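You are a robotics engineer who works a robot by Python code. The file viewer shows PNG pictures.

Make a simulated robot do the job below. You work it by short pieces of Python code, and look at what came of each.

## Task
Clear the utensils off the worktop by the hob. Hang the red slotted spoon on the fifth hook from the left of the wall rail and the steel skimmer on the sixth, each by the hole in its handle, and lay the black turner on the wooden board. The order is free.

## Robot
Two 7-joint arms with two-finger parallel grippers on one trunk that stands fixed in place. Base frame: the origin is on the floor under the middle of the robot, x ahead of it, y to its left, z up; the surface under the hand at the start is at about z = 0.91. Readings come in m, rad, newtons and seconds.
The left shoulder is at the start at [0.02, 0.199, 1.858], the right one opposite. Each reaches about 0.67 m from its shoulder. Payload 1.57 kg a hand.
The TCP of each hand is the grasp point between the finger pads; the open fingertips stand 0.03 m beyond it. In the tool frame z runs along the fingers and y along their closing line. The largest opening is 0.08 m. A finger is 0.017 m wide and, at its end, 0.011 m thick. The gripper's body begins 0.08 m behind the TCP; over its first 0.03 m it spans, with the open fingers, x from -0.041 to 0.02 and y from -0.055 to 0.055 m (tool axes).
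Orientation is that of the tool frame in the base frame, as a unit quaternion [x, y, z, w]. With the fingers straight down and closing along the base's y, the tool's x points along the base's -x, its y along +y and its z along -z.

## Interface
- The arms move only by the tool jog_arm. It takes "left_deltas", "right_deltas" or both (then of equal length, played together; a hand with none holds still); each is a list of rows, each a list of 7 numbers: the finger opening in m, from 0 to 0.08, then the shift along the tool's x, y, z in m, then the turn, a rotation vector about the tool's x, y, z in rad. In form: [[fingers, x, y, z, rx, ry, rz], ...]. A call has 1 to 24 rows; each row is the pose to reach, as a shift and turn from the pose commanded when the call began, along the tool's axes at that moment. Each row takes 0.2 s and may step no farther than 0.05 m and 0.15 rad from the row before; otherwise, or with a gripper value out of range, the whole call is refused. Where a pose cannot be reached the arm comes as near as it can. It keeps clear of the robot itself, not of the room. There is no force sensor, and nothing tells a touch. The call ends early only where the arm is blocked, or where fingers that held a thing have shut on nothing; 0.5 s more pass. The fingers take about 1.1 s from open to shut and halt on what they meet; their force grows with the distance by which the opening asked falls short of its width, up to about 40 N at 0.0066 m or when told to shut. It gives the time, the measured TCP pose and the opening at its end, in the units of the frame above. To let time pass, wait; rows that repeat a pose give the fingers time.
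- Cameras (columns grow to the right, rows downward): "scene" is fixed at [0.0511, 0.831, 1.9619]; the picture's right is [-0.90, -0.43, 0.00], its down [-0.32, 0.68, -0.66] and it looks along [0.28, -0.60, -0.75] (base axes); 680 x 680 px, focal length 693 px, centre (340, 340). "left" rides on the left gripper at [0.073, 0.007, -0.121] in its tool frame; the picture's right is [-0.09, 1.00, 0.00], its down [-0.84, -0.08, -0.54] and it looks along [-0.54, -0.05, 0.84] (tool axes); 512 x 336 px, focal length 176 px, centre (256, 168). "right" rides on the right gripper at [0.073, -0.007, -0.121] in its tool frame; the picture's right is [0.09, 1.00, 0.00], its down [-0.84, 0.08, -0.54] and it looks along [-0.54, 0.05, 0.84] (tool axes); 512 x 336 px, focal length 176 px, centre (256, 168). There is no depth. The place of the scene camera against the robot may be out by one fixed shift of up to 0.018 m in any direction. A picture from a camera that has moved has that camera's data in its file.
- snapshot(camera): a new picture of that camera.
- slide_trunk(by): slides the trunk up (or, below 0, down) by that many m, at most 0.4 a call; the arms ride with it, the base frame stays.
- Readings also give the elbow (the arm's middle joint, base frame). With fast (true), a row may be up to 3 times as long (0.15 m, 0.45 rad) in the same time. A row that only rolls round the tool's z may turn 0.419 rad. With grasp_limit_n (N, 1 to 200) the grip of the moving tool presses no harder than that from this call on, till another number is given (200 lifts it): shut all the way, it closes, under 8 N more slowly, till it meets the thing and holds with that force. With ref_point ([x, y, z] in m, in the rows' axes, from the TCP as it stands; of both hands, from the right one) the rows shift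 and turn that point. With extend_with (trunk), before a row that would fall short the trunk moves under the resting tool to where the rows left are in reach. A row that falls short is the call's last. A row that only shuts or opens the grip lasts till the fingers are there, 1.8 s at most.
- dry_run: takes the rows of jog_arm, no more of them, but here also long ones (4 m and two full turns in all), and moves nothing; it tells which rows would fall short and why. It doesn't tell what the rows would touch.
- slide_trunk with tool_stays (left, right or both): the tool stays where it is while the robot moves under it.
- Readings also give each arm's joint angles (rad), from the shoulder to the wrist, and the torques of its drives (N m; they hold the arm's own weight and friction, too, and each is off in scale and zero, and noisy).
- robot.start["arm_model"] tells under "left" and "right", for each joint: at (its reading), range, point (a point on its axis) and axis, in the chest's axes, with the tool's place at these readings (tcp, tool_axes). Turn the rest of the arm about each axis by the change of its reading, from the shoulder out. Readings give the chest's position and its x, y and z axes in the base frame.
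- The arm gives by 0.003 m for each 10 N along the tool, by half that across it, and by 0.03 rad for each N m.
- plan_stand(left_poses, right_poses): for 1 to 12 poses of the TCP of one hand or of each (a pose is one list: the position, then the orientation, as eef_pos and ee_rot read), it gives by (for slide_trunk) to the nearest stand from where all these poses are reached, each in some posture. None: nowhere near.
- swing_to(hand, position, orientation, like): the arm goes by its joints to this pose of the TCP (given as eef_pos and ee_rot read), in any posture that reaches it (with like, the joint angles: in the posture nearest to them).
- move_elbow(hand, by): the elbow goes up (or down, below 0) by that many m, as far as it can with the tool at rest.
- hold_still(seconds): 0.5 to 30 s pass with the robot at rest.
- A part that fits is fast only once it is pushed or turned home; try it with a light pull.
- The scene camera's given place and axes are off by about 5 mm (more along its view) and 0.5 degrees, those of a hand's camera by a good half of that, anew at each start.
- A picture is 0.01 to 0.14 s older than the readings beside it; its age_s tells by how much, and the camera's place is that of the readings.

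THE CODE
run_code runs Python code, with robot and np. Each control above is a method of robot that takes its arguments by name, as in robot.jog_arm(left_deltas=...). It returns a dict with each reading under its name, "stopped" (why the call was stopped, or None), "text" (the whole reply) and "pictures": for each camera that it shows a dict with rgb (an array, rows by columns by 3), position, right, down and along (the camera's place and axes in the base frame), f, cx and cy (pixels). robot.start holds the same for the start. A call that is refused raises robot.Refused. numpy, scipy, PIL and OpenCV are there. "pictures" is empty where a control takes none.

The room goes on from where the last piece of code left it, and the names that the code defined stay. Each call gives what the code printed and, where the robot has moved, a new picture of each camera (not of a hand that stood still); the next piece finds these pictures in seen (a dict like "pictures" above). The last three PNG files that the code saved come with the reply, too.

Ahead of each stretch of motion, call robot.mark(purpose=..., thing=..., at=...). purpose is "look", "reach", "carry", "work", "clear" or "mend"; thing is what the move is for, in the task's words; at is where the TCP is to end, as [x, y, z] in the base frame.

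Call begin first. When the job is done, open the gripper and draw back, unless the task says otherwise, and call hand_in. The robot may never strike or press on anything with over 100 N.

Request:
begin()

```text
The code runs in /workdir/runs/start0.
clock: 0.0
left_eef_pos: [0.2816, 0.3068, 1.6349]
left_ee_rot: [0.0, 1.0, 0.0, 0.0]
left_finger_gap: 0.08
left_joint angles: [0.841, 1.293, -0.791, 2.058, 1.44, -1.717, 0.681]
left_joint torques: [5.27, 3.76, 3.54, 0.3, 0.05, -0.02, 0.05]
left_elbow: [0.0939, 0.4268, 1.8154]
right_eef_pos: [0.2951, 0.0118, 1.7358]
right_ee_rot: [0.0, 1.0, -0.001, 0.001]
right_finger_gap: 0.0801
right_joint angles: [1.634, 0.101, -1.283, 1.607, -1.496, 1.862, -1.614]
right_joint torques: [8.12, 0.42, 5.3, 1.67, 0.04, 0.19, 0.06]
right_elbow: [0.2595, -0.1975, 1.8794]
trunk travel left (down, up): [-1.233, 0.007]
chest position: [-0.0008, 0.0002, 1.8586]
chest axes: [[1.0, 0.0, 0.0], [0.0, 1.0, 0.0], [0.0, 0.0, 1.0]]
at 0 s; pictures: scene, right, left
```

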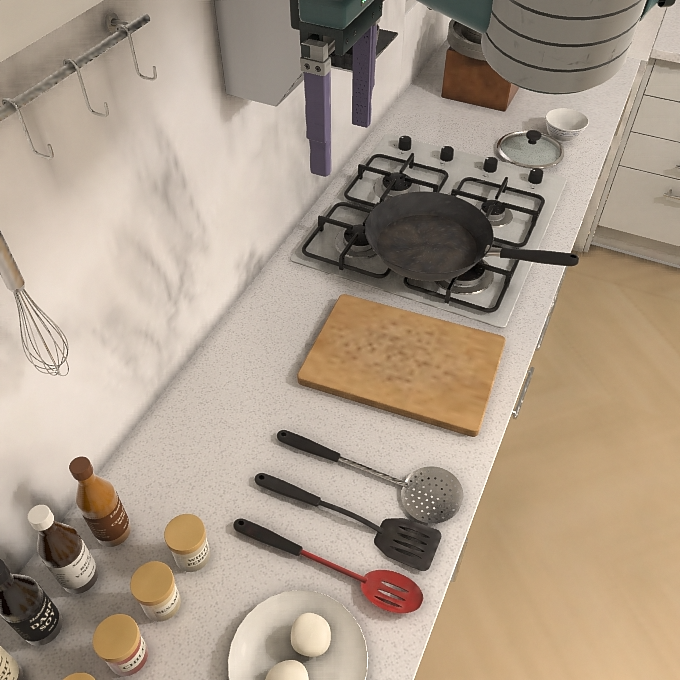

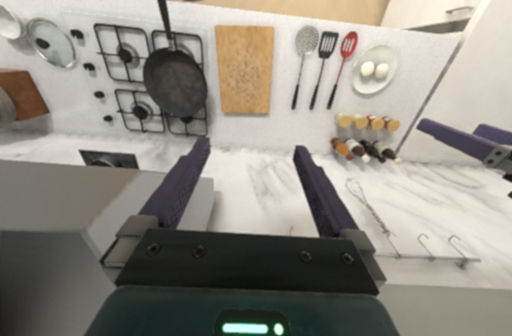

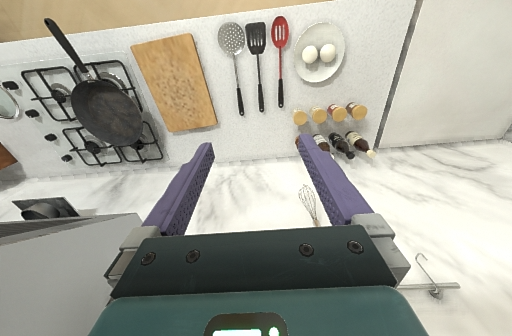

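```python
import numpy as np, cv2, json
from PIL import Image
S=robot.start
for k,v in S.items():
    if k not in('pictures','text'): print(k,v)
for k,p in S['pictures'].items():
    print(k,{a:b for a,b in p.items() if a!='rgb'})
P0=S['pictures']
def crop(p,x0,y0,x1,y1,s,name):
    im=Image.fromarray(np.asarray(p['rgb']).astype(np.uint8)).crop((x0,y0,x1,y1)).resize((int((x1-x0)*s),int((y1-y0)*s)),Image.BICUBIC); im.save(name)
crop(P0['scene'],210,400,490,640,4,'a.png')
crop(P0['scene'],0,0,200,200,5,'b.png')
crop(P0['right'],260,160,512,300,5,'c.png')
print([m for m in dir(robot) if not m.startswith('_')])
```

```text
stopped None
clock 0.0
left_eef_pos [0.2816, 0.3068, 1.6349]
left_ee_rot [0.0, 1.0, 0.0, 0.0]
left_finger_gap 0.08
left_joint angles [0.841, 1.293, -0.791, 2.058, 1.44, -1.717, 0.681]
left_joint torques [5.27, 3.76, 3.54, 0.3, 0.05, -0.02, 0.05]
left_elbow [0.0939, 0.4268, 1.8154]
right_eef_pos [0.2951, 0.0118, 1.7358]
right_ee_rot [0.0, 1.0, -0.001, 0.001]
right_finger_gap 0.0801
right_joint angles [1.634, 0.101, -1.283, 1.607, -1.496, 1.862, -1.614]
right_joint torques [8.12, 0.42, 5.3, 1.67, 0.04, 0.19, 0.06]
right_elbow [0.2595, -0.1975, 1.8794]
trunk travel left (down, up) [-1.233, 0.007]
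chest position [-0.0008, 0.0002, 1.8586]
chest axes [[1.0, 0.0, 0.0], [0.0, 1.0, 0.0], [0.0, 0.0, 1.0]]
arm_model {'left': {'at': [0.8416, 1.29294, -0.79098, 2.05792, 1.4399, -1.71758, 0.68103], 'range': [[-1.15192, 2.96706], [-0.40143, 2.56563], [-2.56563, 2.56563], [0.03491, 2.51327], [-2.86234, 2.86234], [-2.00713, 2.00713], [-3.00197, 3.00197]], 'point': [[0.02, 0.1378, 0.0], [0.02, 0.1989, 0.0], [0.0347, 0.2679, -0.0131], [0.0946, 0.4239, -0.0419], [0.1656, 0.3997, -0.035], [0.2811, 0.3063, -0.013], [0.2811, 0.3063, -0.068]], 'axis': [[0.0, -1.0, 0.0], [0.6663, 0.0, 0.7457], [-0.2046, -0.9616, 0.1828], [0.0305, -0.1929, -0.9807], [-0.7688, 0.6225, -0.1463], [-0.6293, -0.7772, 0.0002], [0.0, 0.0002, 1.0]], 'slides': [False, False, False, False, False, False, False], 'tcp': [0.2811, 0.3062, -0.223], 'tool_axes': [[-1.0, -0.0003, 0.0], [-0.0003, 1.0, -0.0002], [0.0, -0.0002, -1.0]]}, 'right': {'at': [1.63328, 0.10088, -1.28352, 1.60762, -1.4954, 1.86209, -1.61495], 'range': [[-1.15192, 2.96706], [-0.40143, 2.56563], [-2.56563, 2.56563], [0.03491, 2.51327], [-2.86234, 2.86234], [-2.00713, 2.00713], [-3.00197, 3.00197]], 'point': [[0.02, -0.1378, 0.0], [0.02, -0.1989, 0.0], [0.0913, -0.2062, 0.0045], [0.2596, -0.198, 0.0224], [0.2886, -0.1321, 0.0446], [0.2949, 0.0116, 0.0875], [0.295, 0.0116, 0.0325]], 'axis': [[0.0, -1.0, 0.0], [0.0624, 0.0, -0.9981], [0.993, -0.1006, 0.0621], [-0.0883, -0.2819, 0.9554], [0.0421, 0.9572, 0.2863], [-0.999, 0.0441, -0.0006], [0.0005, -0.001, -1.0]], 'slides': [False, False, False, False, False, False, False], 'tcp': [0.2951, 0.0114, -0.1225], 'tool_axes': [[-1.0, -0.0001, -0.0005], [-0.0001, 1.0, -0.001], [0.0005, -0.001, -1.0]]}}
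scene {'position': array([0.0511, 0.831 , 1.9619]), 'right': array([-0.9038, -0.4279,  0.    ]), 'down': array([-0.32  ,  0.6759, -0.6639]), 'along': array([ 0.2841, -0.6   , -0.7479]), 'f': 693.4, 'cx': 340.0, 'cy': 340.0, 'age_s': 0.038}
right {'position': array([0.2219, 0.0049, 1.857 ]), 'right': array([-0.0924,  0.9957, -0.0011]), 'down': array([0.8367, 0.0783, 0.5421]), 'along': array([ 0.5398,  0.0492, -0.8403]), 'f': 175.9, 'cx': 256.0, 'cy': 168.0, 'age_s': 0.044}
left {'position': array([0.2069, 0.3135, 1.7552]), 'right': array([ 9.150e-02,  9.958e-01, -4.000e-04]), 'down': array([ 0.8379, -0.0767,  0.5404]), 'along': array([ 0.5381, -0.0498, -0.8414]), 'f': 175.9, 'cx': 256.0, 'cy': 168.0, 'age_s': 0.027}
['Refused', 'start']
at 0 s; pictures: a.png, b.png, c.png
```

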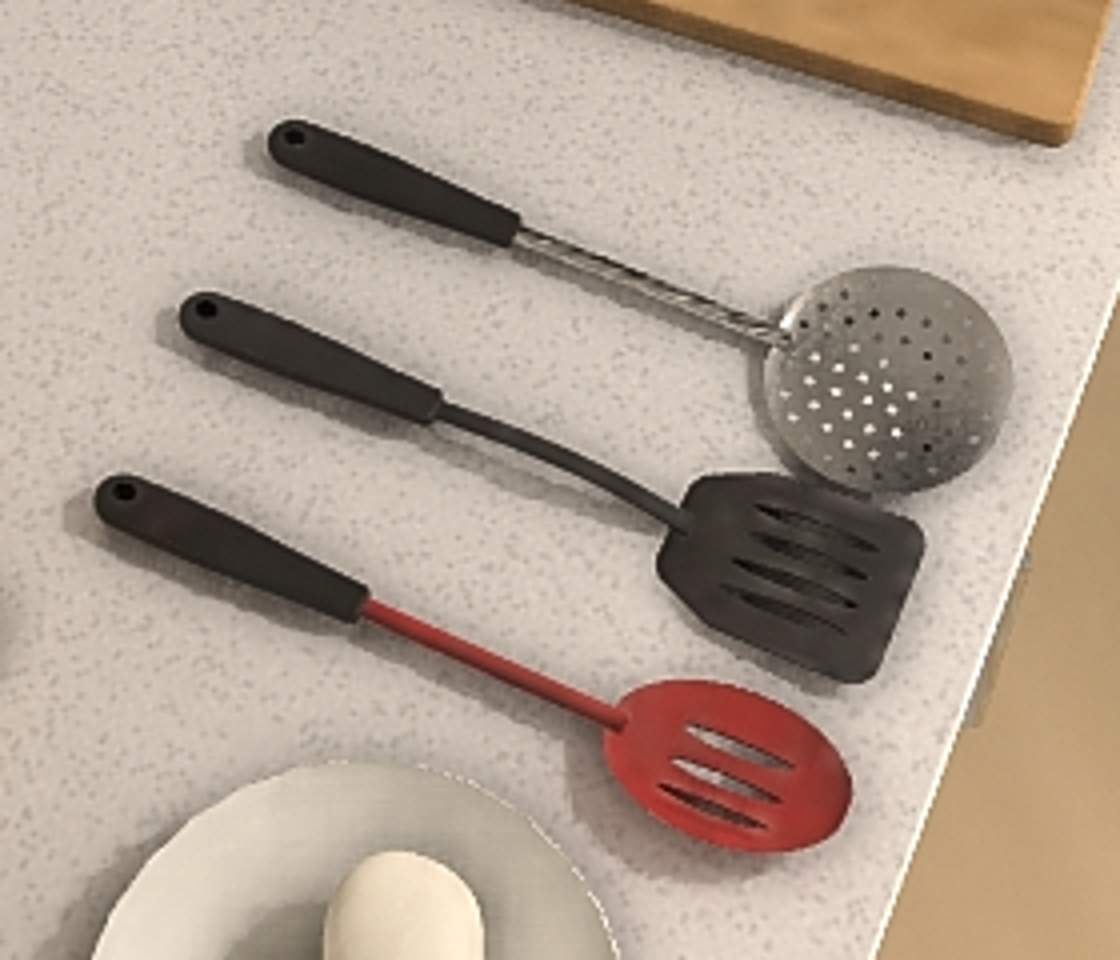

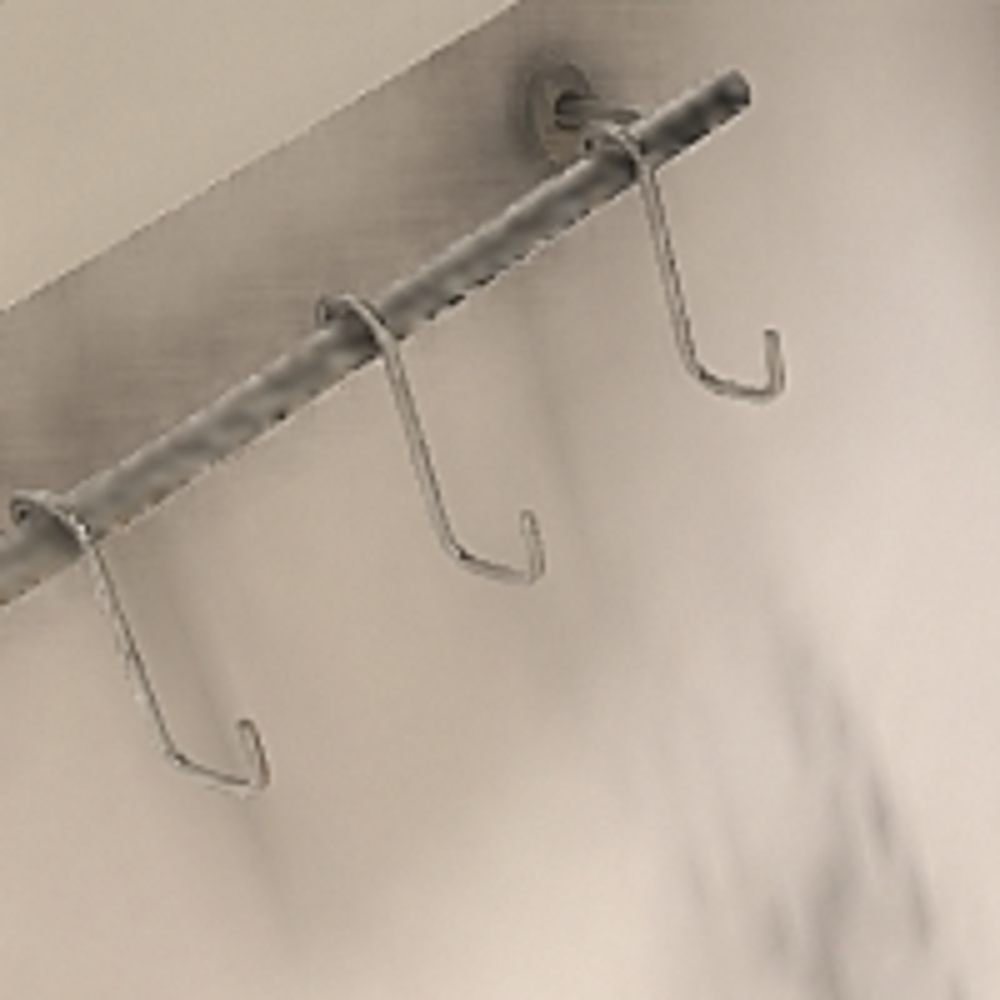

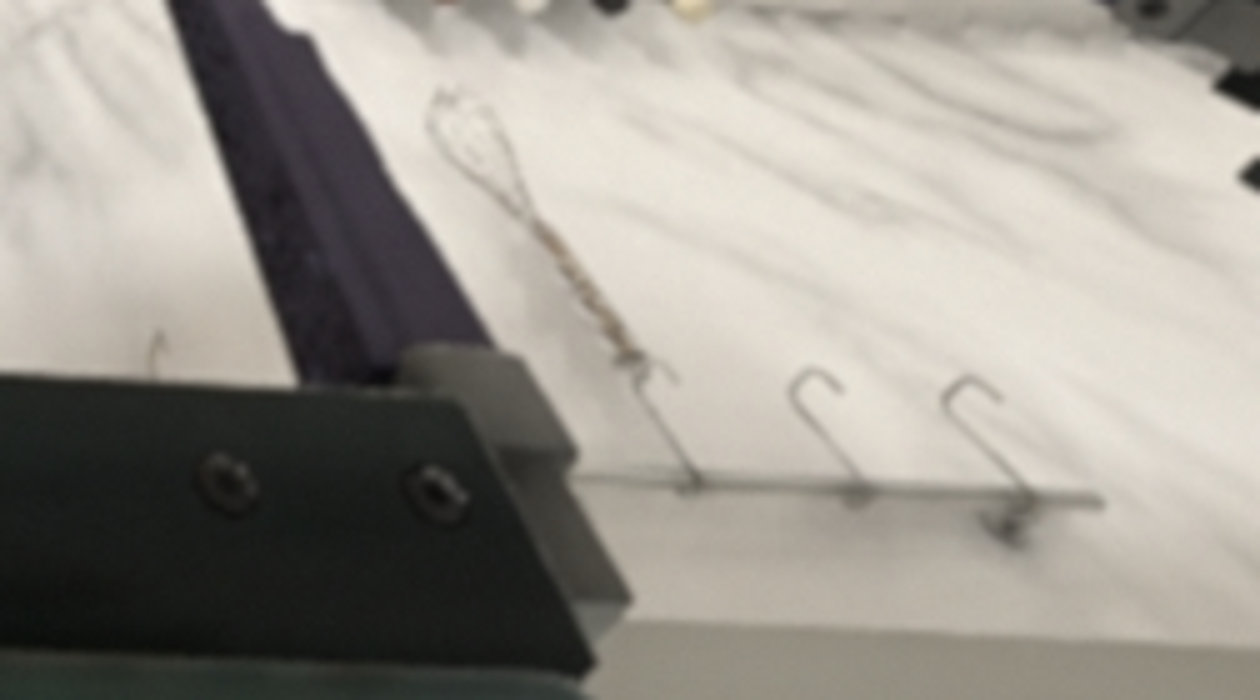

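```python
from scipy.spatial.transform import Rotation as Rot, Slerp
np.set_printoptions(precision=4,suppress=True)
def ray(p,u,v):
    d=np.array(p['along'])+np.array(p['right'])*(u-p['cx'])/p['f']+np.array(p['down'])*(v-p['cy'])/p['f']
    return np.array(p['position']),d/np.linalg.norm(d)
def onplane(p,u,v,val,ax=2):
    o,d=ray(p,u,v); return o+d*(val-o[ax])/d[ax]
def proj(p,X):
    d=np.array(X)-p['position']; z=d@p['along']
    return np.array([p['cx']+p['f']*(d@p['right'])/z,p['cy']+p['f']*(d@p['down'])/z]).T
def tri(obs):
    A=np.zeros((3,3));b=np.zeros(3)
    for p,u,v in obs:
        o,d=ray(p,u,v);M=np.eye(3)-np.outer(d,d);A+=M;b+=M@o
    X=np.linalg.solve(A,b)
    return X,[ (proj(p,X)-[u,v]).round(1) for p,u,v in obs]
crop(P0['left'],200,5,330,125,8,'a.png')
crop(P0['right'],275,15,385,120,9,'b.png')
crop(P0['left'],280,170,480,310,6,'c.png')
```

```text
at 0 s; pictures: a.png, b.png, c.png
```

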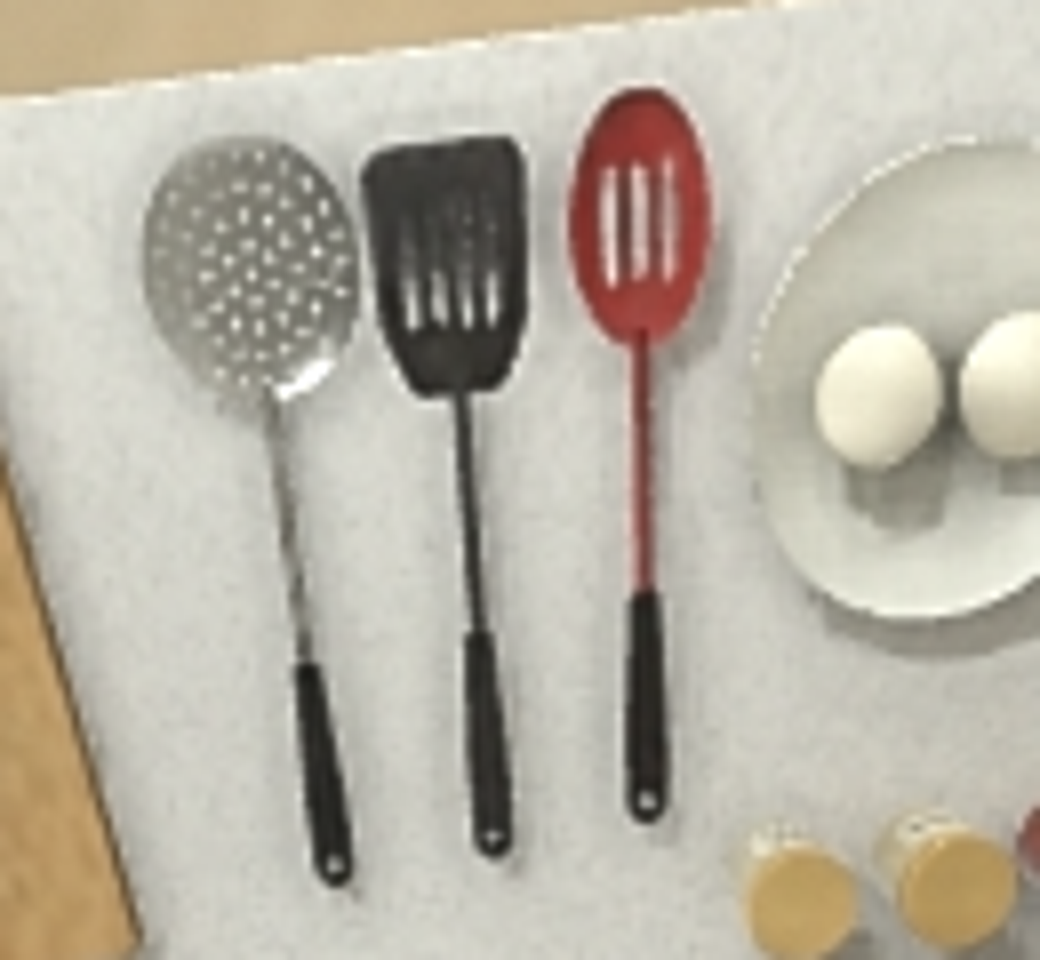

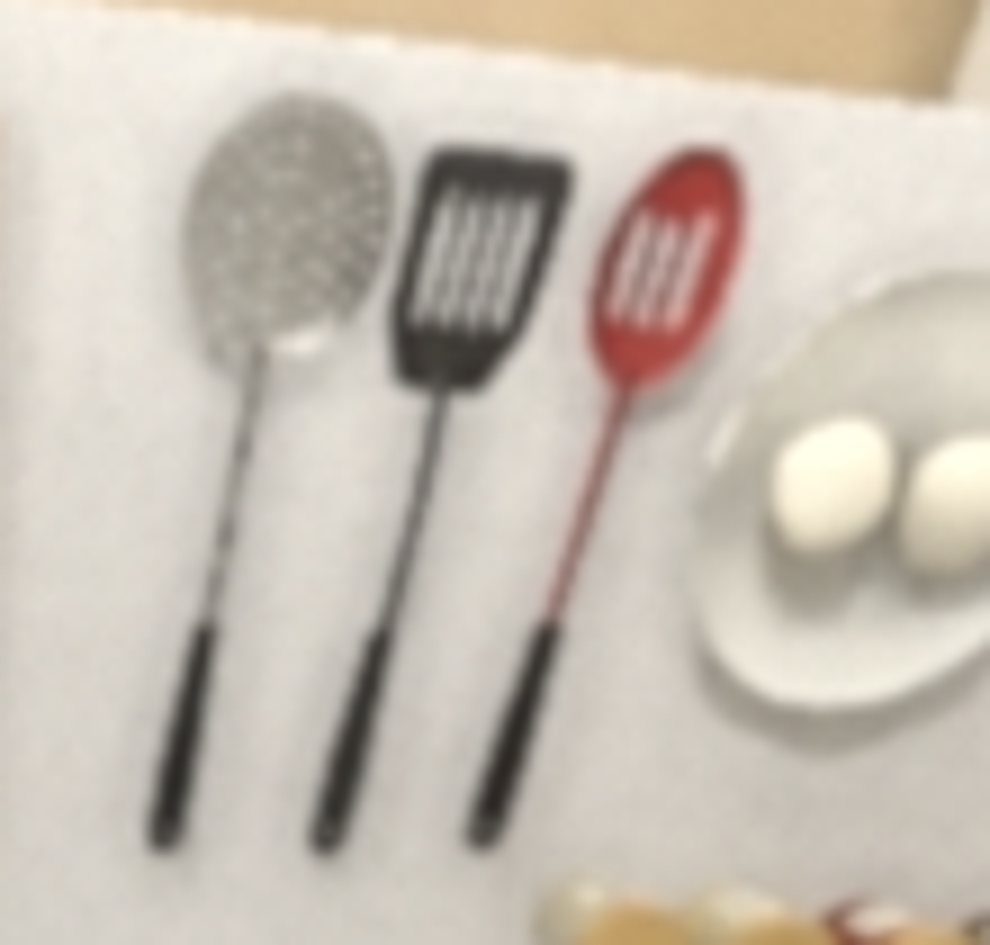

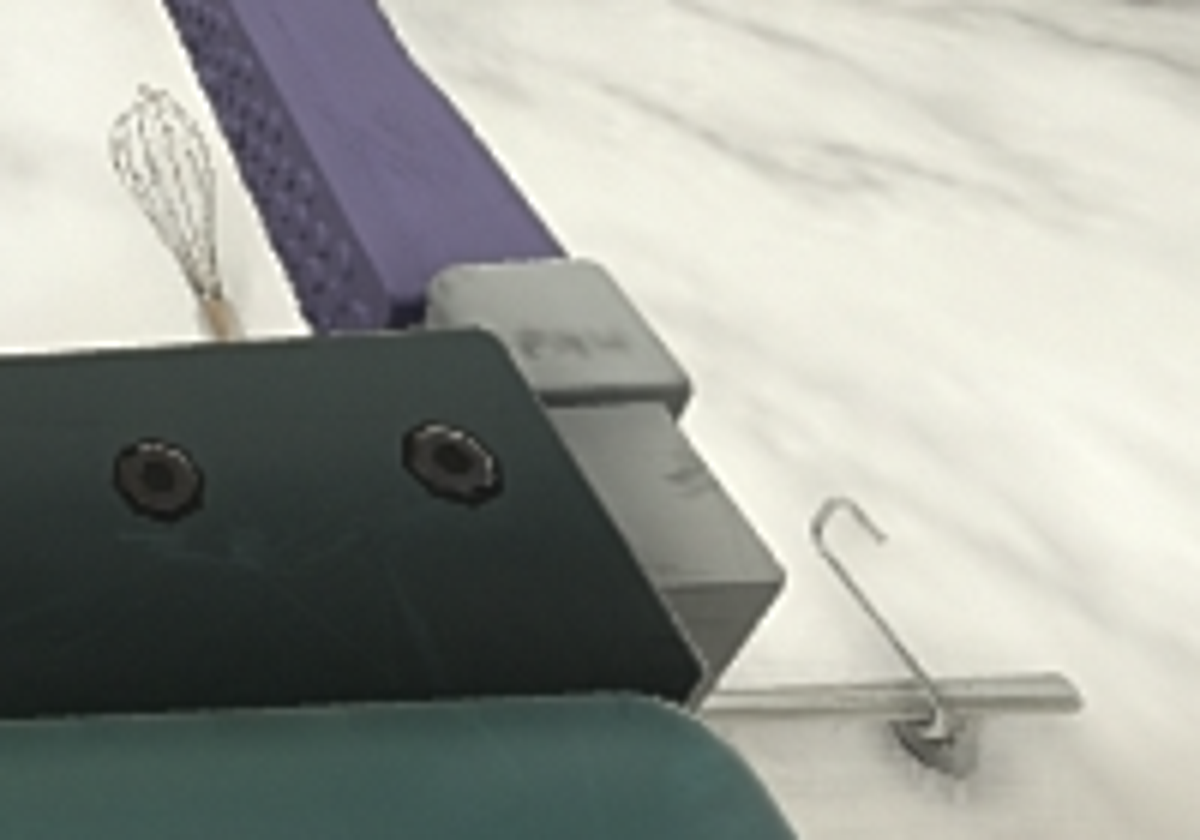

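```python
sc,L,Rr=P0['scene'],P0['left'],P0['right']
fs=lambda x,y:(sc,210+x/4,400+y/4)
fl=lambda x,y:(L,200+x/8,5+y/8)
fr=lambda x,y:(Rr,275+x/9,15+y/9)
pts={'sk_hole':[fs(293,137),fl(336,862),fr(164,835)],
'tu_hole':[fs(205,308),fl(493,836),fr(328,838)],
'sp_hole':[fs(124,490),fl(647,799),fr(485,832)],
'sk_neck':[fs(517,234),fl(307,664),fr(207,626)],
'tu_neck':[fs(438,408),fl(479,633),fr(383,630)],
'sp_neck':[fs(364,605),fl(645,592),fr(549,625)],
'sk_head':[fs(790,340),fl(271,392),fr(259,348)],
'tu_head':[fs(685,522),fl(459,390),fr(442,385)],
'sp_head':[fs(622,722),fl(641,338),fr(628,378)],
'sp_tip':[fs(848,815),fl(640,87),fr(718,148)],
}
for k,o in pts.items():
    print(k,*tri(o),'| LR',tri(o[1:])[0],'| plane',[onplane(*a,0.925)[:2] for a in o])
# rail
print('hook1 tip',*tri([(L,280+884/6,170+540/6),(Rr,260+1000/5,160+401/5)]))
print('rail end',*tri([(L,280+1075/6,170+693/6),(Rr,260+1100/5,160+500/5)]))
print('mount',*tri([(L,280+935/6,170+742/6),(Rr,260+1005/5,160+527/5)]))
print('hook6 bottom',*tri([(sc,745/5,395/5),(Rr,260+160/5,160+332/5)]))
print('whisk neck',*tri([(sc,18,289),(L,280+212/6,170+300/6),(Rr,260+540/5,160+225/5)]))
for u,v in [(343,295),(505,336),(478,432),(298,378)]: print('board',onplane(sc,u,v,0.93))
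```

```text
sk_hole [0.4438 0.2251 0.8898] [array([4.8, 1.6]), array([0.5, 1.6]), array([0. , 0.3])] | LR [0.439  0.224  0.8904] | plane [array([0.4403, 0.2457]), array([0.4266, 0.2273]), array([0.4342, 0.2166])]
tu_hole [0.4358 0.3217 0.8923] [array([4.7, 1.5]), array([0.5, 1.5]), array([-0. ,  0.3])] | LR [0.431  0.3202 0.8944] | plane [array([0.4327, 0.3381]), array([0.4202, 0.3196]), array([0.4272, 0.3107])]
sp_hole [0.4226 0.413  0.8949] [array([4.7, 1.9]), array([0.2, 1.7]), array([0.1, 0.2])] | LR [0.4191 0.4128 0.8915] | plane [array([0.4208, 0.4253]), array([0.4076, 0.4086]), array([0.4156, 0.3994])]
sk_neck [0.3306 0.225  0.8877] [array([4.5, 0.6]), array([0.8, 1.3]), array([-0.2,  0.4])] | LR [0.3256 0.2231 0.8972] | plane [array([0.3284, 0.2483]), array([0.3198, 0.2259]), array([0.3245, 0.217 ])]
tu_neck [0.3226 0.3219 0.8945] [array([4.3, 1.1]), array([0.4, 1.3]), array([-0. ,  0.4])] | LR [0.3186 0.3205 0.8971] | plane [array([0.3222, 0.3379]), array([0.3131, 0.3201]), array([0.3177, 0.3115])]
sp_neck [0.311  0.4137 0.8931] [array([4.2, 1.3]), array([0.2, 1.5]), array([0.1, 0.2])] | LR [0.3077 0.4132 0.8917] | plane [array([0.3102, 0.4272]), array([0.3014, 0.4091]), array([0.307 , 0.3994])]
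sk_head [0.2002 0.2237 0.8892] [array([4.3, 0.7]), array([0.5, 1.5]), array([0.1, 0.5])] | LR [0.1966 0.2226 0.8905] | plane [array([0.2022, 0.246 ]), array([0.1954, 0.2262]), array([0.1991, 0.2149])]
tu_head [0.2079 0.3214 0.8889] [array([4.7, 0.6]), array([0.6, 1.3]), array([-0.1,  0.6])] | LR [0.2042 0.3192 0.895 ] | plane [array([0.2098, 0.3408]), array([0.2031, 0.3189]), array([0.2059, 0.3094])]
sp_head [0.1955 0.4136 0.8964] [array([5.1, 1. ]), array([0.4, 1.8]), array([0. , 0.5])] | LR [0.1916 0.4122 0.8978] | plane [array([0.1994, 0.4268]), array([0.1901, 0.409 ]), array([0.1945, 0.4007])]
sp_tip [0.1017 0.4148 0.9119] [array([5.5, 0.3]), array([0.9, 2.4]), array([-0.1,  0.2])] | LR [0.0993 0.4103 0.9234] | plane [array([0.1086, 0.4231]), array([0.0965, 0.4102]), array([0.1025, 0.4094])]
hook1 tip [0.6401 0.671  1.5257] [array([-0.9, -0.9]), array([0.7, 0.7])]
rail end [0.6746 0.7205 1.5657] [array([-1.4, -1.3]), array([1.1, 0.9])]
mount [0.7065 0.6837 1.5671] [array([-1.5, -1.5]), array([1.2, 1.1])]
hook6 bottom [0.6507 0.1545 1.5037] [array([0.5, 0.7]), array([0. , 0.4])]
whisk neck [0.6499 0.4583 1.3851] [array([1.2, 0.1]), array([ 0.6, -0.1]), array([-0.4,  0.3])]
board [ 0.4917 -0.1144  0.93  ]
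board [ 0.1494 -0.1477  0.93  ]
board [0.1273 0.096  0.93  ]
board [0.4739 0.1244 0.93  ]
at 0 s; pictures: none, as the robot has not moved
```

```python
def xz_line(p,u,v):
    o,d=ray(p,u,v);return o[[0,2]],d[[0,2]]/np.linalg.norm(d[[0,2]])
for a in [(sc,0,62),(sc,103,0),(Rr,385,284),(Rr,512,290)]:
    o,d=xz_line(*a[:3]);print(o,d,[ (x,round(o[1]+d[1]/d[0]*(x-o[0]),3)) for x in (0.35,0.4,0.5,0.6,0.7)])
for a in [(sc,220,322),(sc,110,458),(sc,400,92)]: print('wall foot',onplane(*a,0.91))
for nm,a in dict(t6=(772,332),b6a=(780,385),b6b=(750,397),b6c=(700,375),s6=(650,175),t5=(528,513),b5a=(538,570),b5b=(515,579),b5c=(458,555),s5=(392,350),t4=(246,722)).items():
    y={'6':0.156,'5':0.258,'4':0.36}[nm[1]]
    print(nm,onplane(sc,a[0]/5,a[1]/5,y,1),onplane(sc,a[0]/5,a[1]/5,0.635,0))
crop(sc,0,0,440,300,2.5,'a.png');crop(Rr,0,0,512,336,2.5,'b.png');crop(L,0,0,512,336,2.5,'c.png')
```

```text
[0.0511 1.9619] [ 0.8714 -0.4906] [(0.35, np.float64(1.794)), (0.4, np.float64(1.765)), (0.5, np.float64(1.709)), (0.6, np.float64(1.653)), (0.7, np.float64(1.597))]
[0.0511 1.9619] [ 0.8713 -0.4907] [(0.35, np.float64(1.794)), (0.4, np.float64(1.765)), (0.5, np.float64(1.709)), (0.6, np.float64(1.653)), (0.7, np.float64(1.596))]
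[0.2219 1.857 ] [ 0.9042 -0.4271] [(0.35, np.float64(1.796)), (0.4, np.float64(1.773)), (0.5, np.float64(1.726)), (0.6, np.float64(1.678)), (0.7, np.float64(1.631))]
[0.2219 1.857 ] [ 0.9041 -0.4274] [(0.35, np.float64(1.796)), (0.4, np.float64(1.773)), (0.5, np.float64(1.726)), (0.6, np.float64(1.678)), (0.7, np.float64(1.631))]
wall foot [0.6972 0.0486 0.91  ]
wall foot [0.698  0.4118 0.91  ]
wall foot [ 0.7112 -0.9799  0.91  ]
t6 [0.6365 0.156  1.5258] [0.635  0.1577 1.5269]
b6a [0.6375 0.156  1.5111] [0.635  0.1589 1.513 ]
b6b [0.6485 0.156  1.5053] [0.635  0.1712 1.5156]
b6c [0.6638 0.156  1.508 ] [0.635  0.1877 1.5293]
s6 [0.6653 0.156  1.5611] [0.635  0.1893 1.5809]
t5 [0.6345 0.258  1.5275] [0.635  0.2575 1.5271]
b5a [0.6363 0.258  1.512 ] [0.635  0.2593 1.513 ]
b5b [0.6447 0.258  1.5074] [0.635  0.2674 1.5149]
b5c [0.6614 0.258  1.5097] [0.635  0.2828 1.5293]
s5 [0.6632 0.258  1.5623] [0.635  0.2844 1.5807]
t4 [0.6317 0.36   1.5299] [0.635  0.3573 1.5274]
at 0 s; pictures: a.png, b.png, c.png
```

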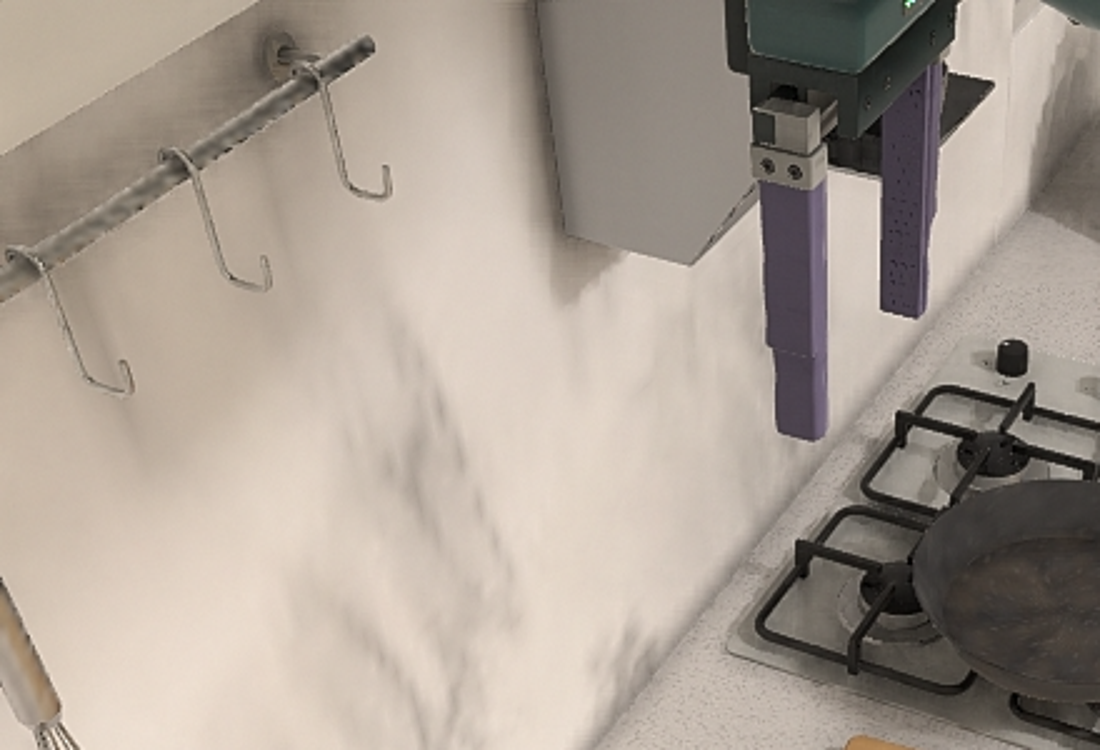

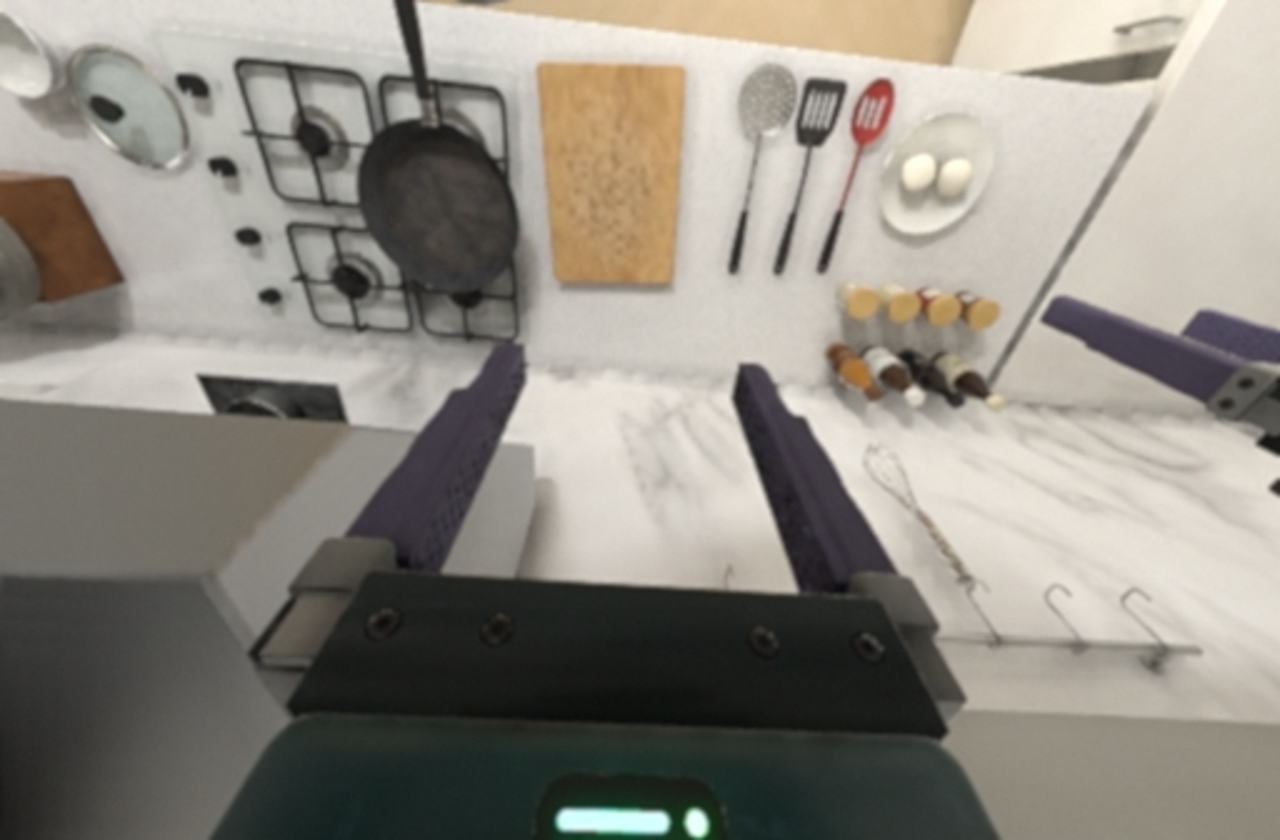

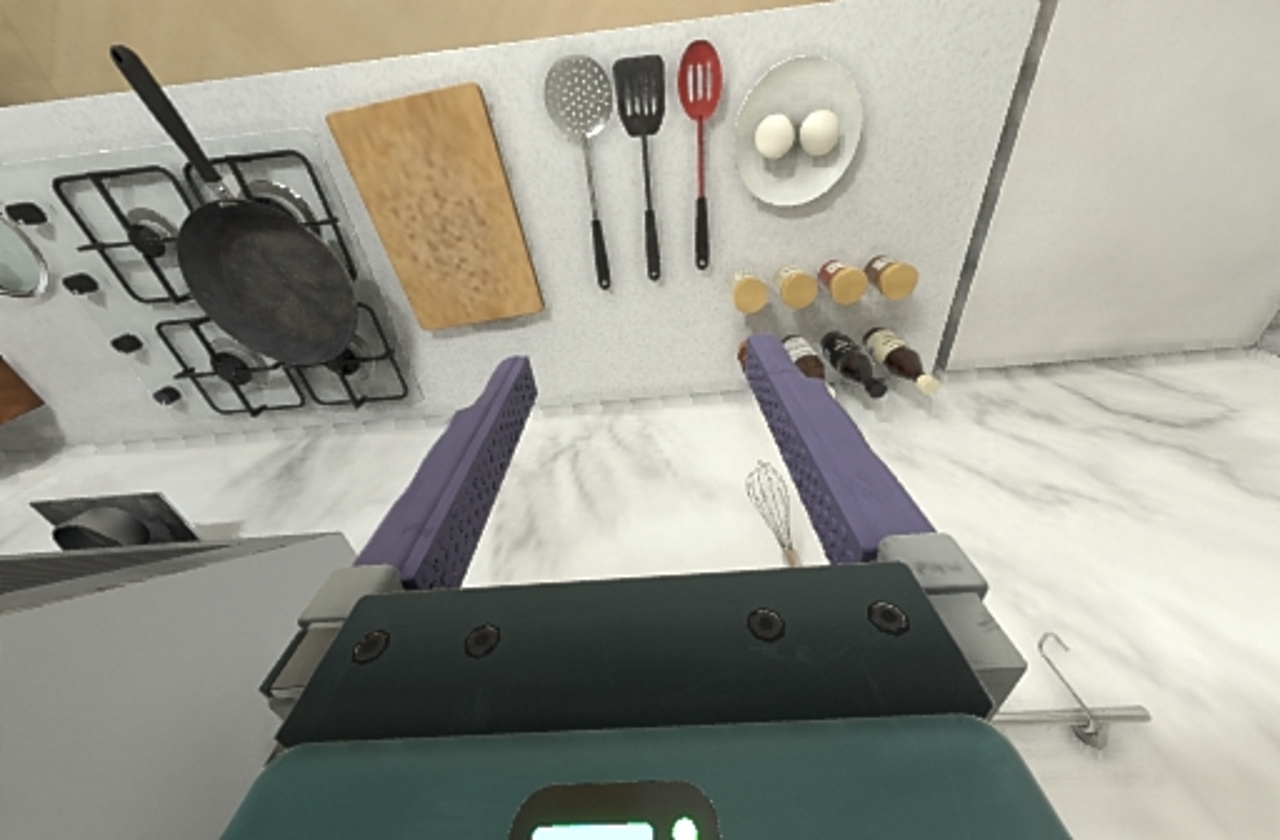

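```python
print('hood corner',*tri([(sc,277,106),(Rr,213,179)]))
LOG=[]
def logit(r,tag,cams=('left','right','scene')):
    pics={}
    for c in cams:
        s=robot.snapshot(camera=c); pics[c]=s['pictures'][c]
    LOG.append(dict(tag=tag,r={k:v for k,v in r.items() if k not in('pictures','text')},pics=pics)); return pics
def avgshot(c,n=8):
    ps=[robot.snapshot(camera=c)['pictures'][c] for _ in range(n)]
    p=dict(ps[-1]); p['rgb']=np.mean([np.asarray(q['rgb'],float) for q in ps],0); return p
LOG.append(dict(tag='start',r={k:v for k,v in S.items() if k not in('pictures','text')},pics=P0))
robot.mark(purpose='reach',thing='steel skimmer',at=[0.345,0.225,0.942])
r=robot.slide_trunk(by=-0.4); print(r['text'])
P1=logit(r,'down')
```

```text
hood corner [ 0.6219 -0.1184  1.3319] [array([-0.2, -0.1]), array([ 0. , -0.1])]
clock: 5.8
left_eef_pos: [0.2806, 0.3066, 1.2348]
left_ee_rot: [0.0, 1.0, 0.0, 0.0]
left_finger_gap: 0.08
left_joint angles: [0.841, 1.292, -0.791, 2.058, 1.44, -1.717, 0.681]
left_joint torques: [4.81, 3.38, 3.43, 0.1, -0.01, 0.06, 0.03]
left_elbow: [0.0934, 0.4234, 1.4151]
right_eef_pos: [0.2934, 0.0109, 1.3364]
right_ee_rot: [0.0, 1.0, -0.001, 0.001]
right_finger_gap: 0.0801
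right_joint angles: [1.634, 0.101, -1.283, 1.607, -1.496, 1.864, -1.614]
right_joint torques: [7.56, 1.03, 5.09, 1.95, -0.05, 0.09, 0.11]
right_elbow: [0.2594, -0.1994, 1.4795]
trunk travel left (down, up): [-0.833, 0.407]
chest position: [0.0002, -0.0002, 1.4587]
chest axes: [[1.0, 0.0, 0.0], [0.0, 1.0, 0.0], [0.0, 0.0, 1.0]]
at 6 s; pictures: scene, right, left
```

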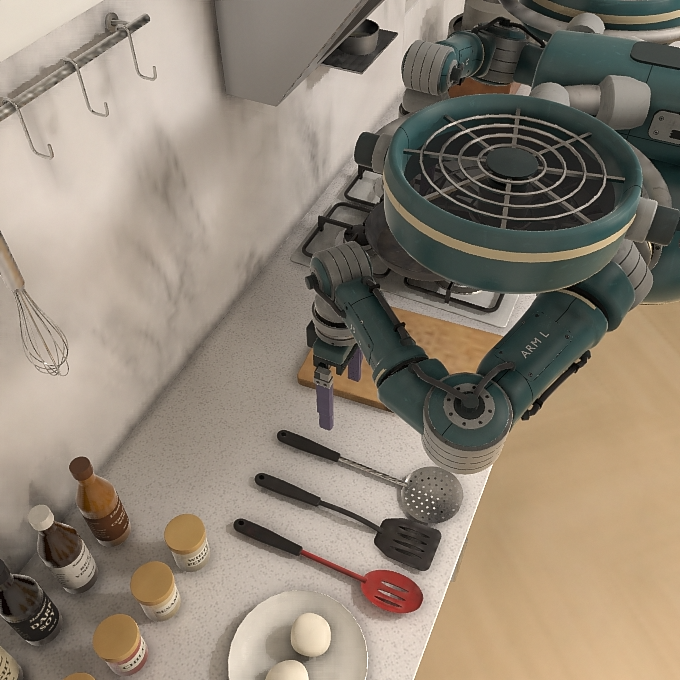

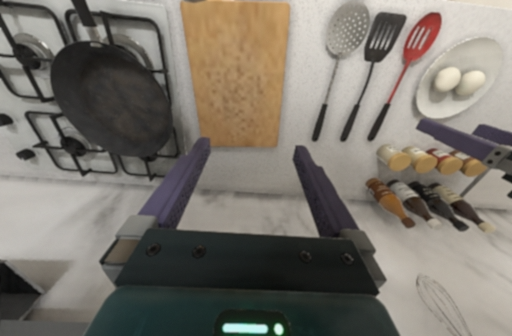

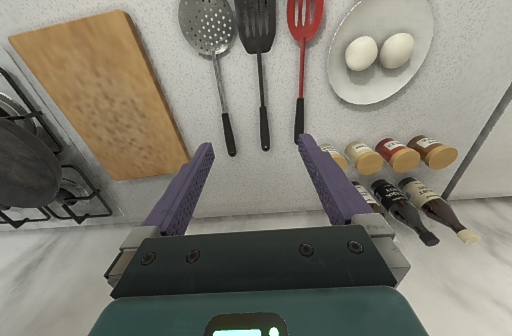

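```python
P1={c:avgshot(c) for c in ('left','right','scene')}
LOG[-1]['pics']=P1
for c in P1: print({a:b for a,b in P1[c].items() if a!='rgb'})
def crop(p,x0,y0,x1,y1,s,name,gamma=1.0,marks=None):
    a=np.asarray(p['rgb'],float); a=255*(np.clip(a,0,255)/255)**gamma
    im=np.array(Image.fromarray(a.round().astype(np.uint8)).crop((x0,y0,x1,y1)).resize((int((x1-x0)*s),int((y1-y0)*s)),Image.BICUBIC))
    if marks is not None:
        for m in marks:
            cv2.circle(im,(int(round((m[0]-x0)*s)),int(round((m[1]-y0)*s))),2,(0,255,0) if len(m)<3 else m[2],-1)
    Image.fromarray(im).save(name)
crop(P1['left'],170,0,340,170,6,'a.png',0.6)
crop(P1['right'],300,0,460,150,6,'b.png',0.6)
crop(P1['scene'],220,380,380,570,6,'c.png',0.6)
```

```text
{'position': array([0.2076, 0.3142, 1.3558]), 'right': array([0.0925, 0.9957, 0.0004]), 'down': array([ 0.8371, -0.0779,  0.5414]), 'along': array([ 0.5392, -0.0498, -0.8407]), 'f': 175.9, 'cx': 256.0, 'cy': 168.0, 'age_s': 0.031}
{'position': array([0.2213, 0.0039, 1.4569]), 'right': array([-0.0941,  0.9956, -0.0015]), 'down': array([0.8363, 0.0799, 0.5424]), 'along': array([ 0.5402,  0.0498, -0.8401]), 'f': 175.9, 'cx': 256.0, 'cy': 168.0, 'age_s': 0.047}
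{'position': array([0.0511, 0.831 , 1.9619]), 'right': array([-0.9038, -0.4279,  0.    ]), 'down': array([-0.32  ,  0.6759, -0.6639]), 'along': array([ 0.2841, -0.6   , -0.7479]), 'f': 693.4, 'cx': 340.0, 'cy': 340.0, 'age_s': 0.042}
at 6 s; pictures: a.png, b.png, c.png
```

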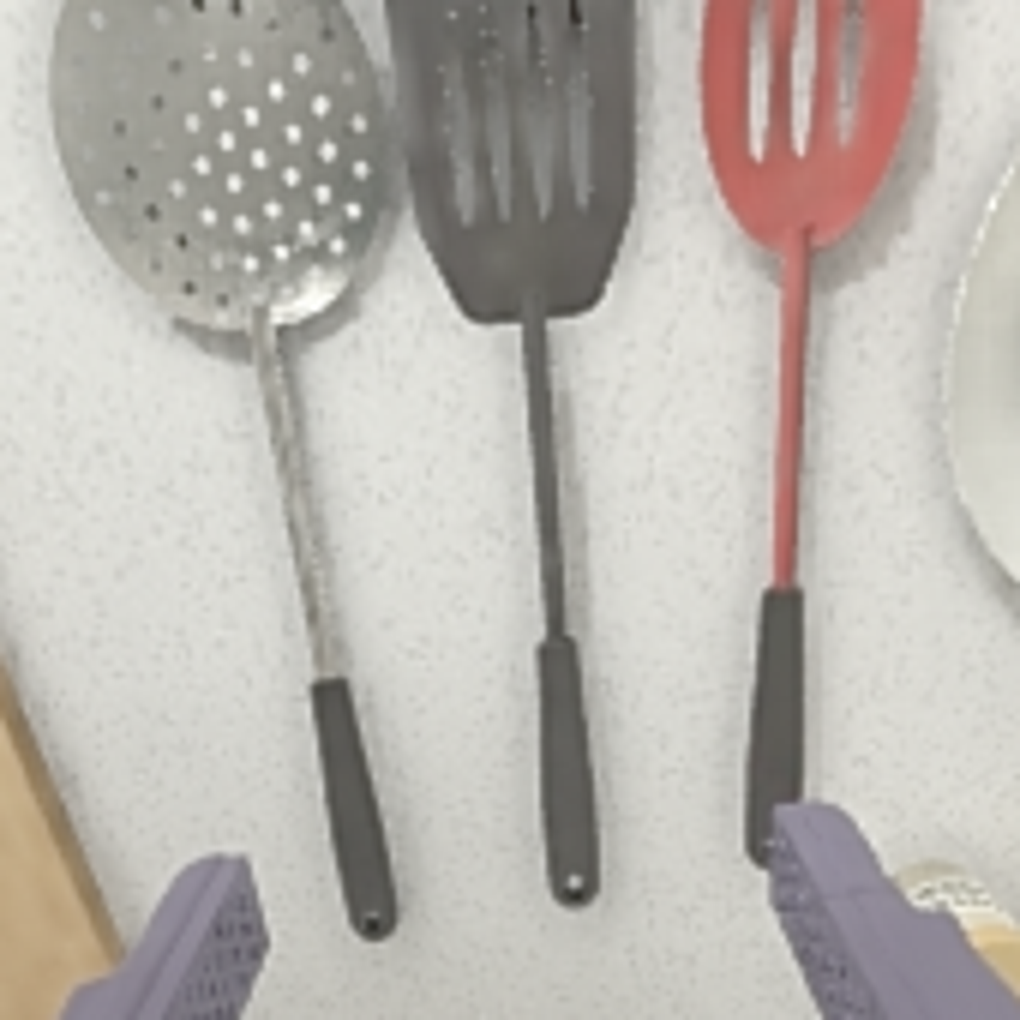

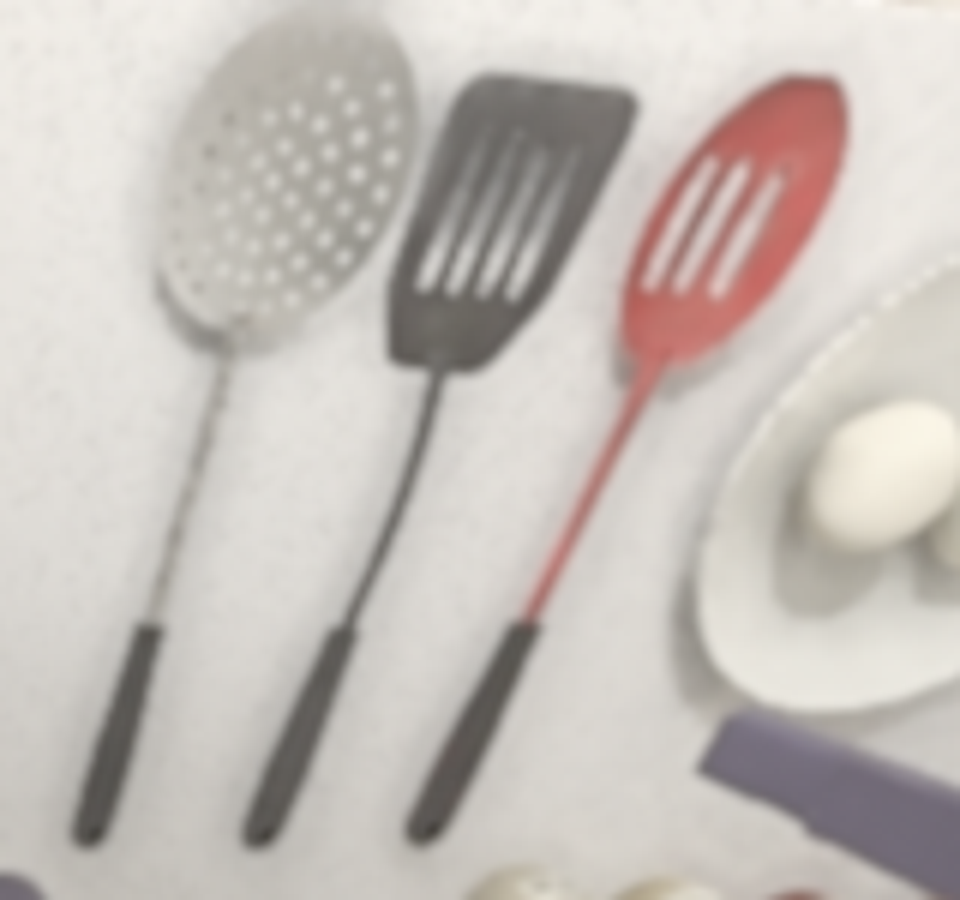

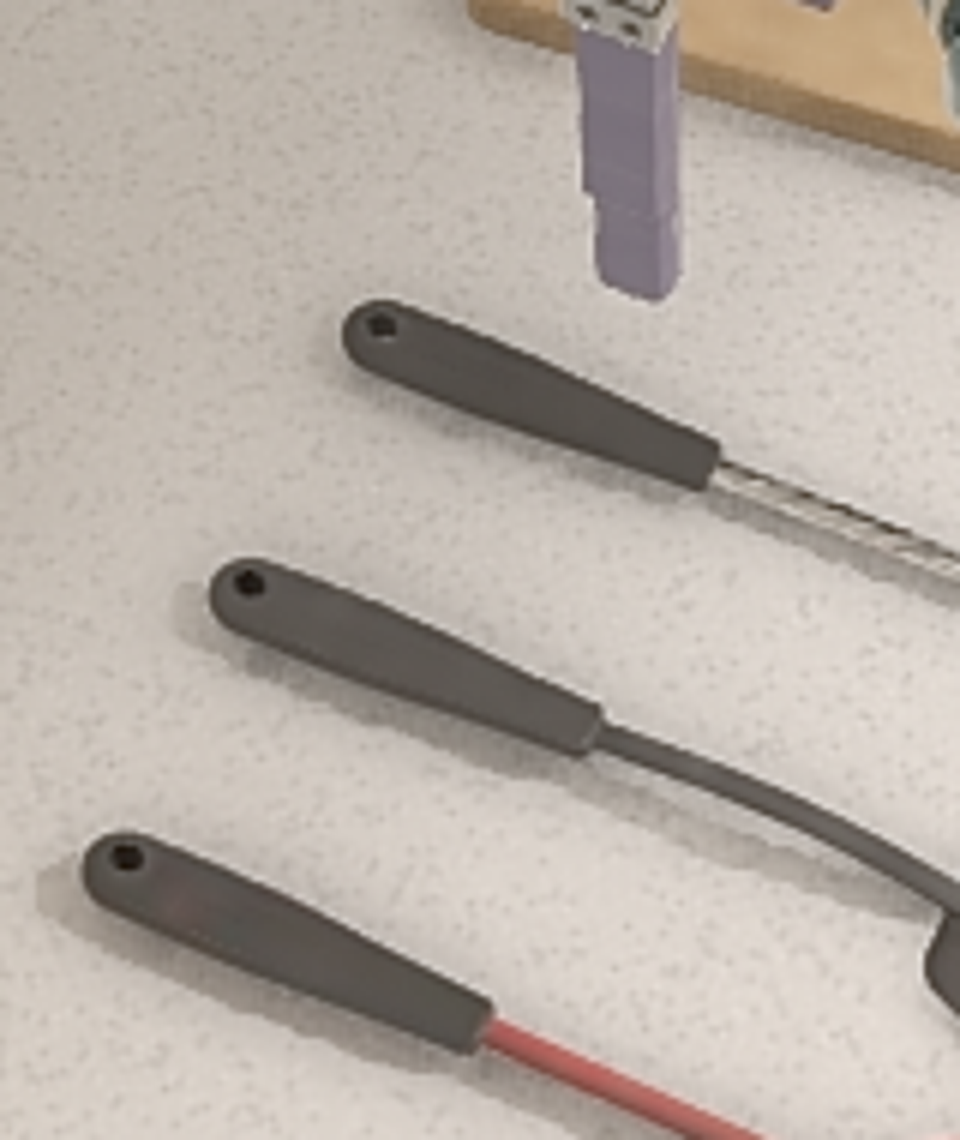

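```python
L1,R1=P1['left'],P1['right']
fl1=lambda x,y:(L1,170+x/6,y/6)
fr1=lambda x,y:(R1,300+x/6,y/6)
fs1=lambda x,y:(sc,220+x/6,380+y/6)
pts={'sk_hole':[fs1(382,324),fl(336,862),fr(164,835),fl1(372,921),fr1(90,833)],
'tu_hole':[fs1(249,582),fl(493,836),fr(328,838),fl1(575,887),fr1(262,833)],
'sp_hole':[fs1(127,857),fl(647,799),fr(485,832),fr1(427,829)],
'sk_neck':[fs1(714,470),fl(307,664),fr(207,626),fl1(328,680),fr1(151,625)],
'tu_neck':[fs1(596,733),fl(479,633),fr(383,630),fl1(556,639),fr1(346,626)],
'sp_neck':[fs1(484,1029),fl(645,592),fr(549,625),fl1(784,589),fr1(528,623)],
'sk_head':[fs(785,338),fl(271,392),fr(259,348),fl1(260,312),fr1(230,330)],
'tu_head':[fs(672,514),fl(459,394),fr(442,388),fl1(534,318),fr1(437,371)],
'sp_head':[fs(622,722),fl(641,335),fr(630,372),fl1(797,232),fr1(659,350)],
}
for k,o in pts.items():
    ls=[a for a in o if a[0] is L or a[0] is L1]; rs=[a for a in o if a[0] is Rr or a[0] is R1]
    print(k,*tri(o[1:]),'L',tri(ls)[0] if len(ls)>1 else None,'R',tri(rs)[0])
AM=S['arm_model']
def fk(q,h='left',allp=False):
    m=AM[h];T=np.eye(4);P=[]
    for i in range(7):
        p=np.array(m['point'][i]);a=np.array(m['axis'][i]);a/=np.linalg.norm(a)
        P.append(T[:3,:3]@p+T[:3,3])
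        Rm=Rot.from_rotvec(a*(q[i]-m['at'][i])).as_matrix();M=np.eye(4);M[:3,:3]=Rm;M[:3,3]=p-Rm@p;T=T@M
    pos=T[:3,:3]@m['tcp']+T[:3,3];Rm=T[:3,:3]@np.array(m['tool_axes']).T
    return (pos,Rm,np.array(P)) if allp else (pos,Rm)
for h in('left','right'): print(fk(r[h+'_joint angles'],h)[0]+r['chest position'],r[h+'_eef_pos'])
print(robot.snapshot(camera='left').keys())
```

```text
sk_hole [0.4376 0.2231 0.9058] [array([-0.3,  1.3]), array([ 0.4, -0.2]), array([-0.2, -0.8]), array([ 0.2, -0.8])] L [0.4234 0.2291 0.9378] R [0.4357 0.2183 0.918 ]
tu_hole [0.4304 0.3198 0.9037] [array([0.1, 1. ]), array([ 0.5, -0.3]), array([-0.7, -0.5]), array([-0. , -0.5])] L [0.4186 0.3204 0.931 ] R [0.4294 0.3153 0.9122]
sp_hole [0.4176 0.4098 0.9046] [array([-0.2,  1.1]), array([ 0.5, -0.4]), array([ 0. , -0.9])] L None R [0.4176 0.4042 0.9139]
sk_neck [0.3257 0.2231 0.903 ] [array([-0. ,  0.7]), array([ 0.3, -0.2]), array([0. , 0.1]), array([-0.1, -0.7])] L [0.3211 0.2257 0.9181] R [0.3256 0.2193 0.915 ]
tu_neck [0.3179 0.3202 0.9039] [array([0. , 0.5]), array([ 0.5, -0.4]), array([-0.2,  0.3]), array([-0.4, -0.4])] L [0.314  0.3204 0.9174] R [0.3178 0.3149 0.9155]
sp_neck [0.3073 0.4125 0.9016] [array([0.1, 0.8]), array([ 0.8, -0.4]), array([-1. ,  0.4]), array([-0.2, -0.7])] L [0.3009 0.4088 0.9285] R [0.3073 0.403  0.9166]
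sk_head [0.1974 0.2224 0.8956] [array([-0.1,  0.7]), array([ 0.3, -0.3]), array([0.5, 1.8]), array([ 0.3, -2. ])] L [0.1948 0.2245 0.9081] R [0.2004 0.2196 0.9042]
tu_head [0.2062 0.3198 0.8983] [array([0.2, 0.4]), array([ 0.3, -0.1]), array([-0.6,  0.7]), array([ 0. , -0.9])] L [0.2058 0.3178 1.1086] R [0.2077 0.3156 0.9075]
sp_head [0.1899 0.4122 0.9026] [array([0.1, 0.4]), array([ 0.5, -0.3]), array([-0.9,  0.9]), array([ 0. , -0.7])] L [0.1892 0.4092 0.9238] R [0.1917 0.4065 0.9114]
[0.2813 0.3056 1.2355] [0.2806, 0.3066, 1.2348]
[0.2956 0.0108 1.3365] [0.2934, 0.0109, 1.3364]
dict_keys(['stopped', 'text', 'taken', 'pictures'])
at 6 s; pictures: none, as the robot has not moved
```

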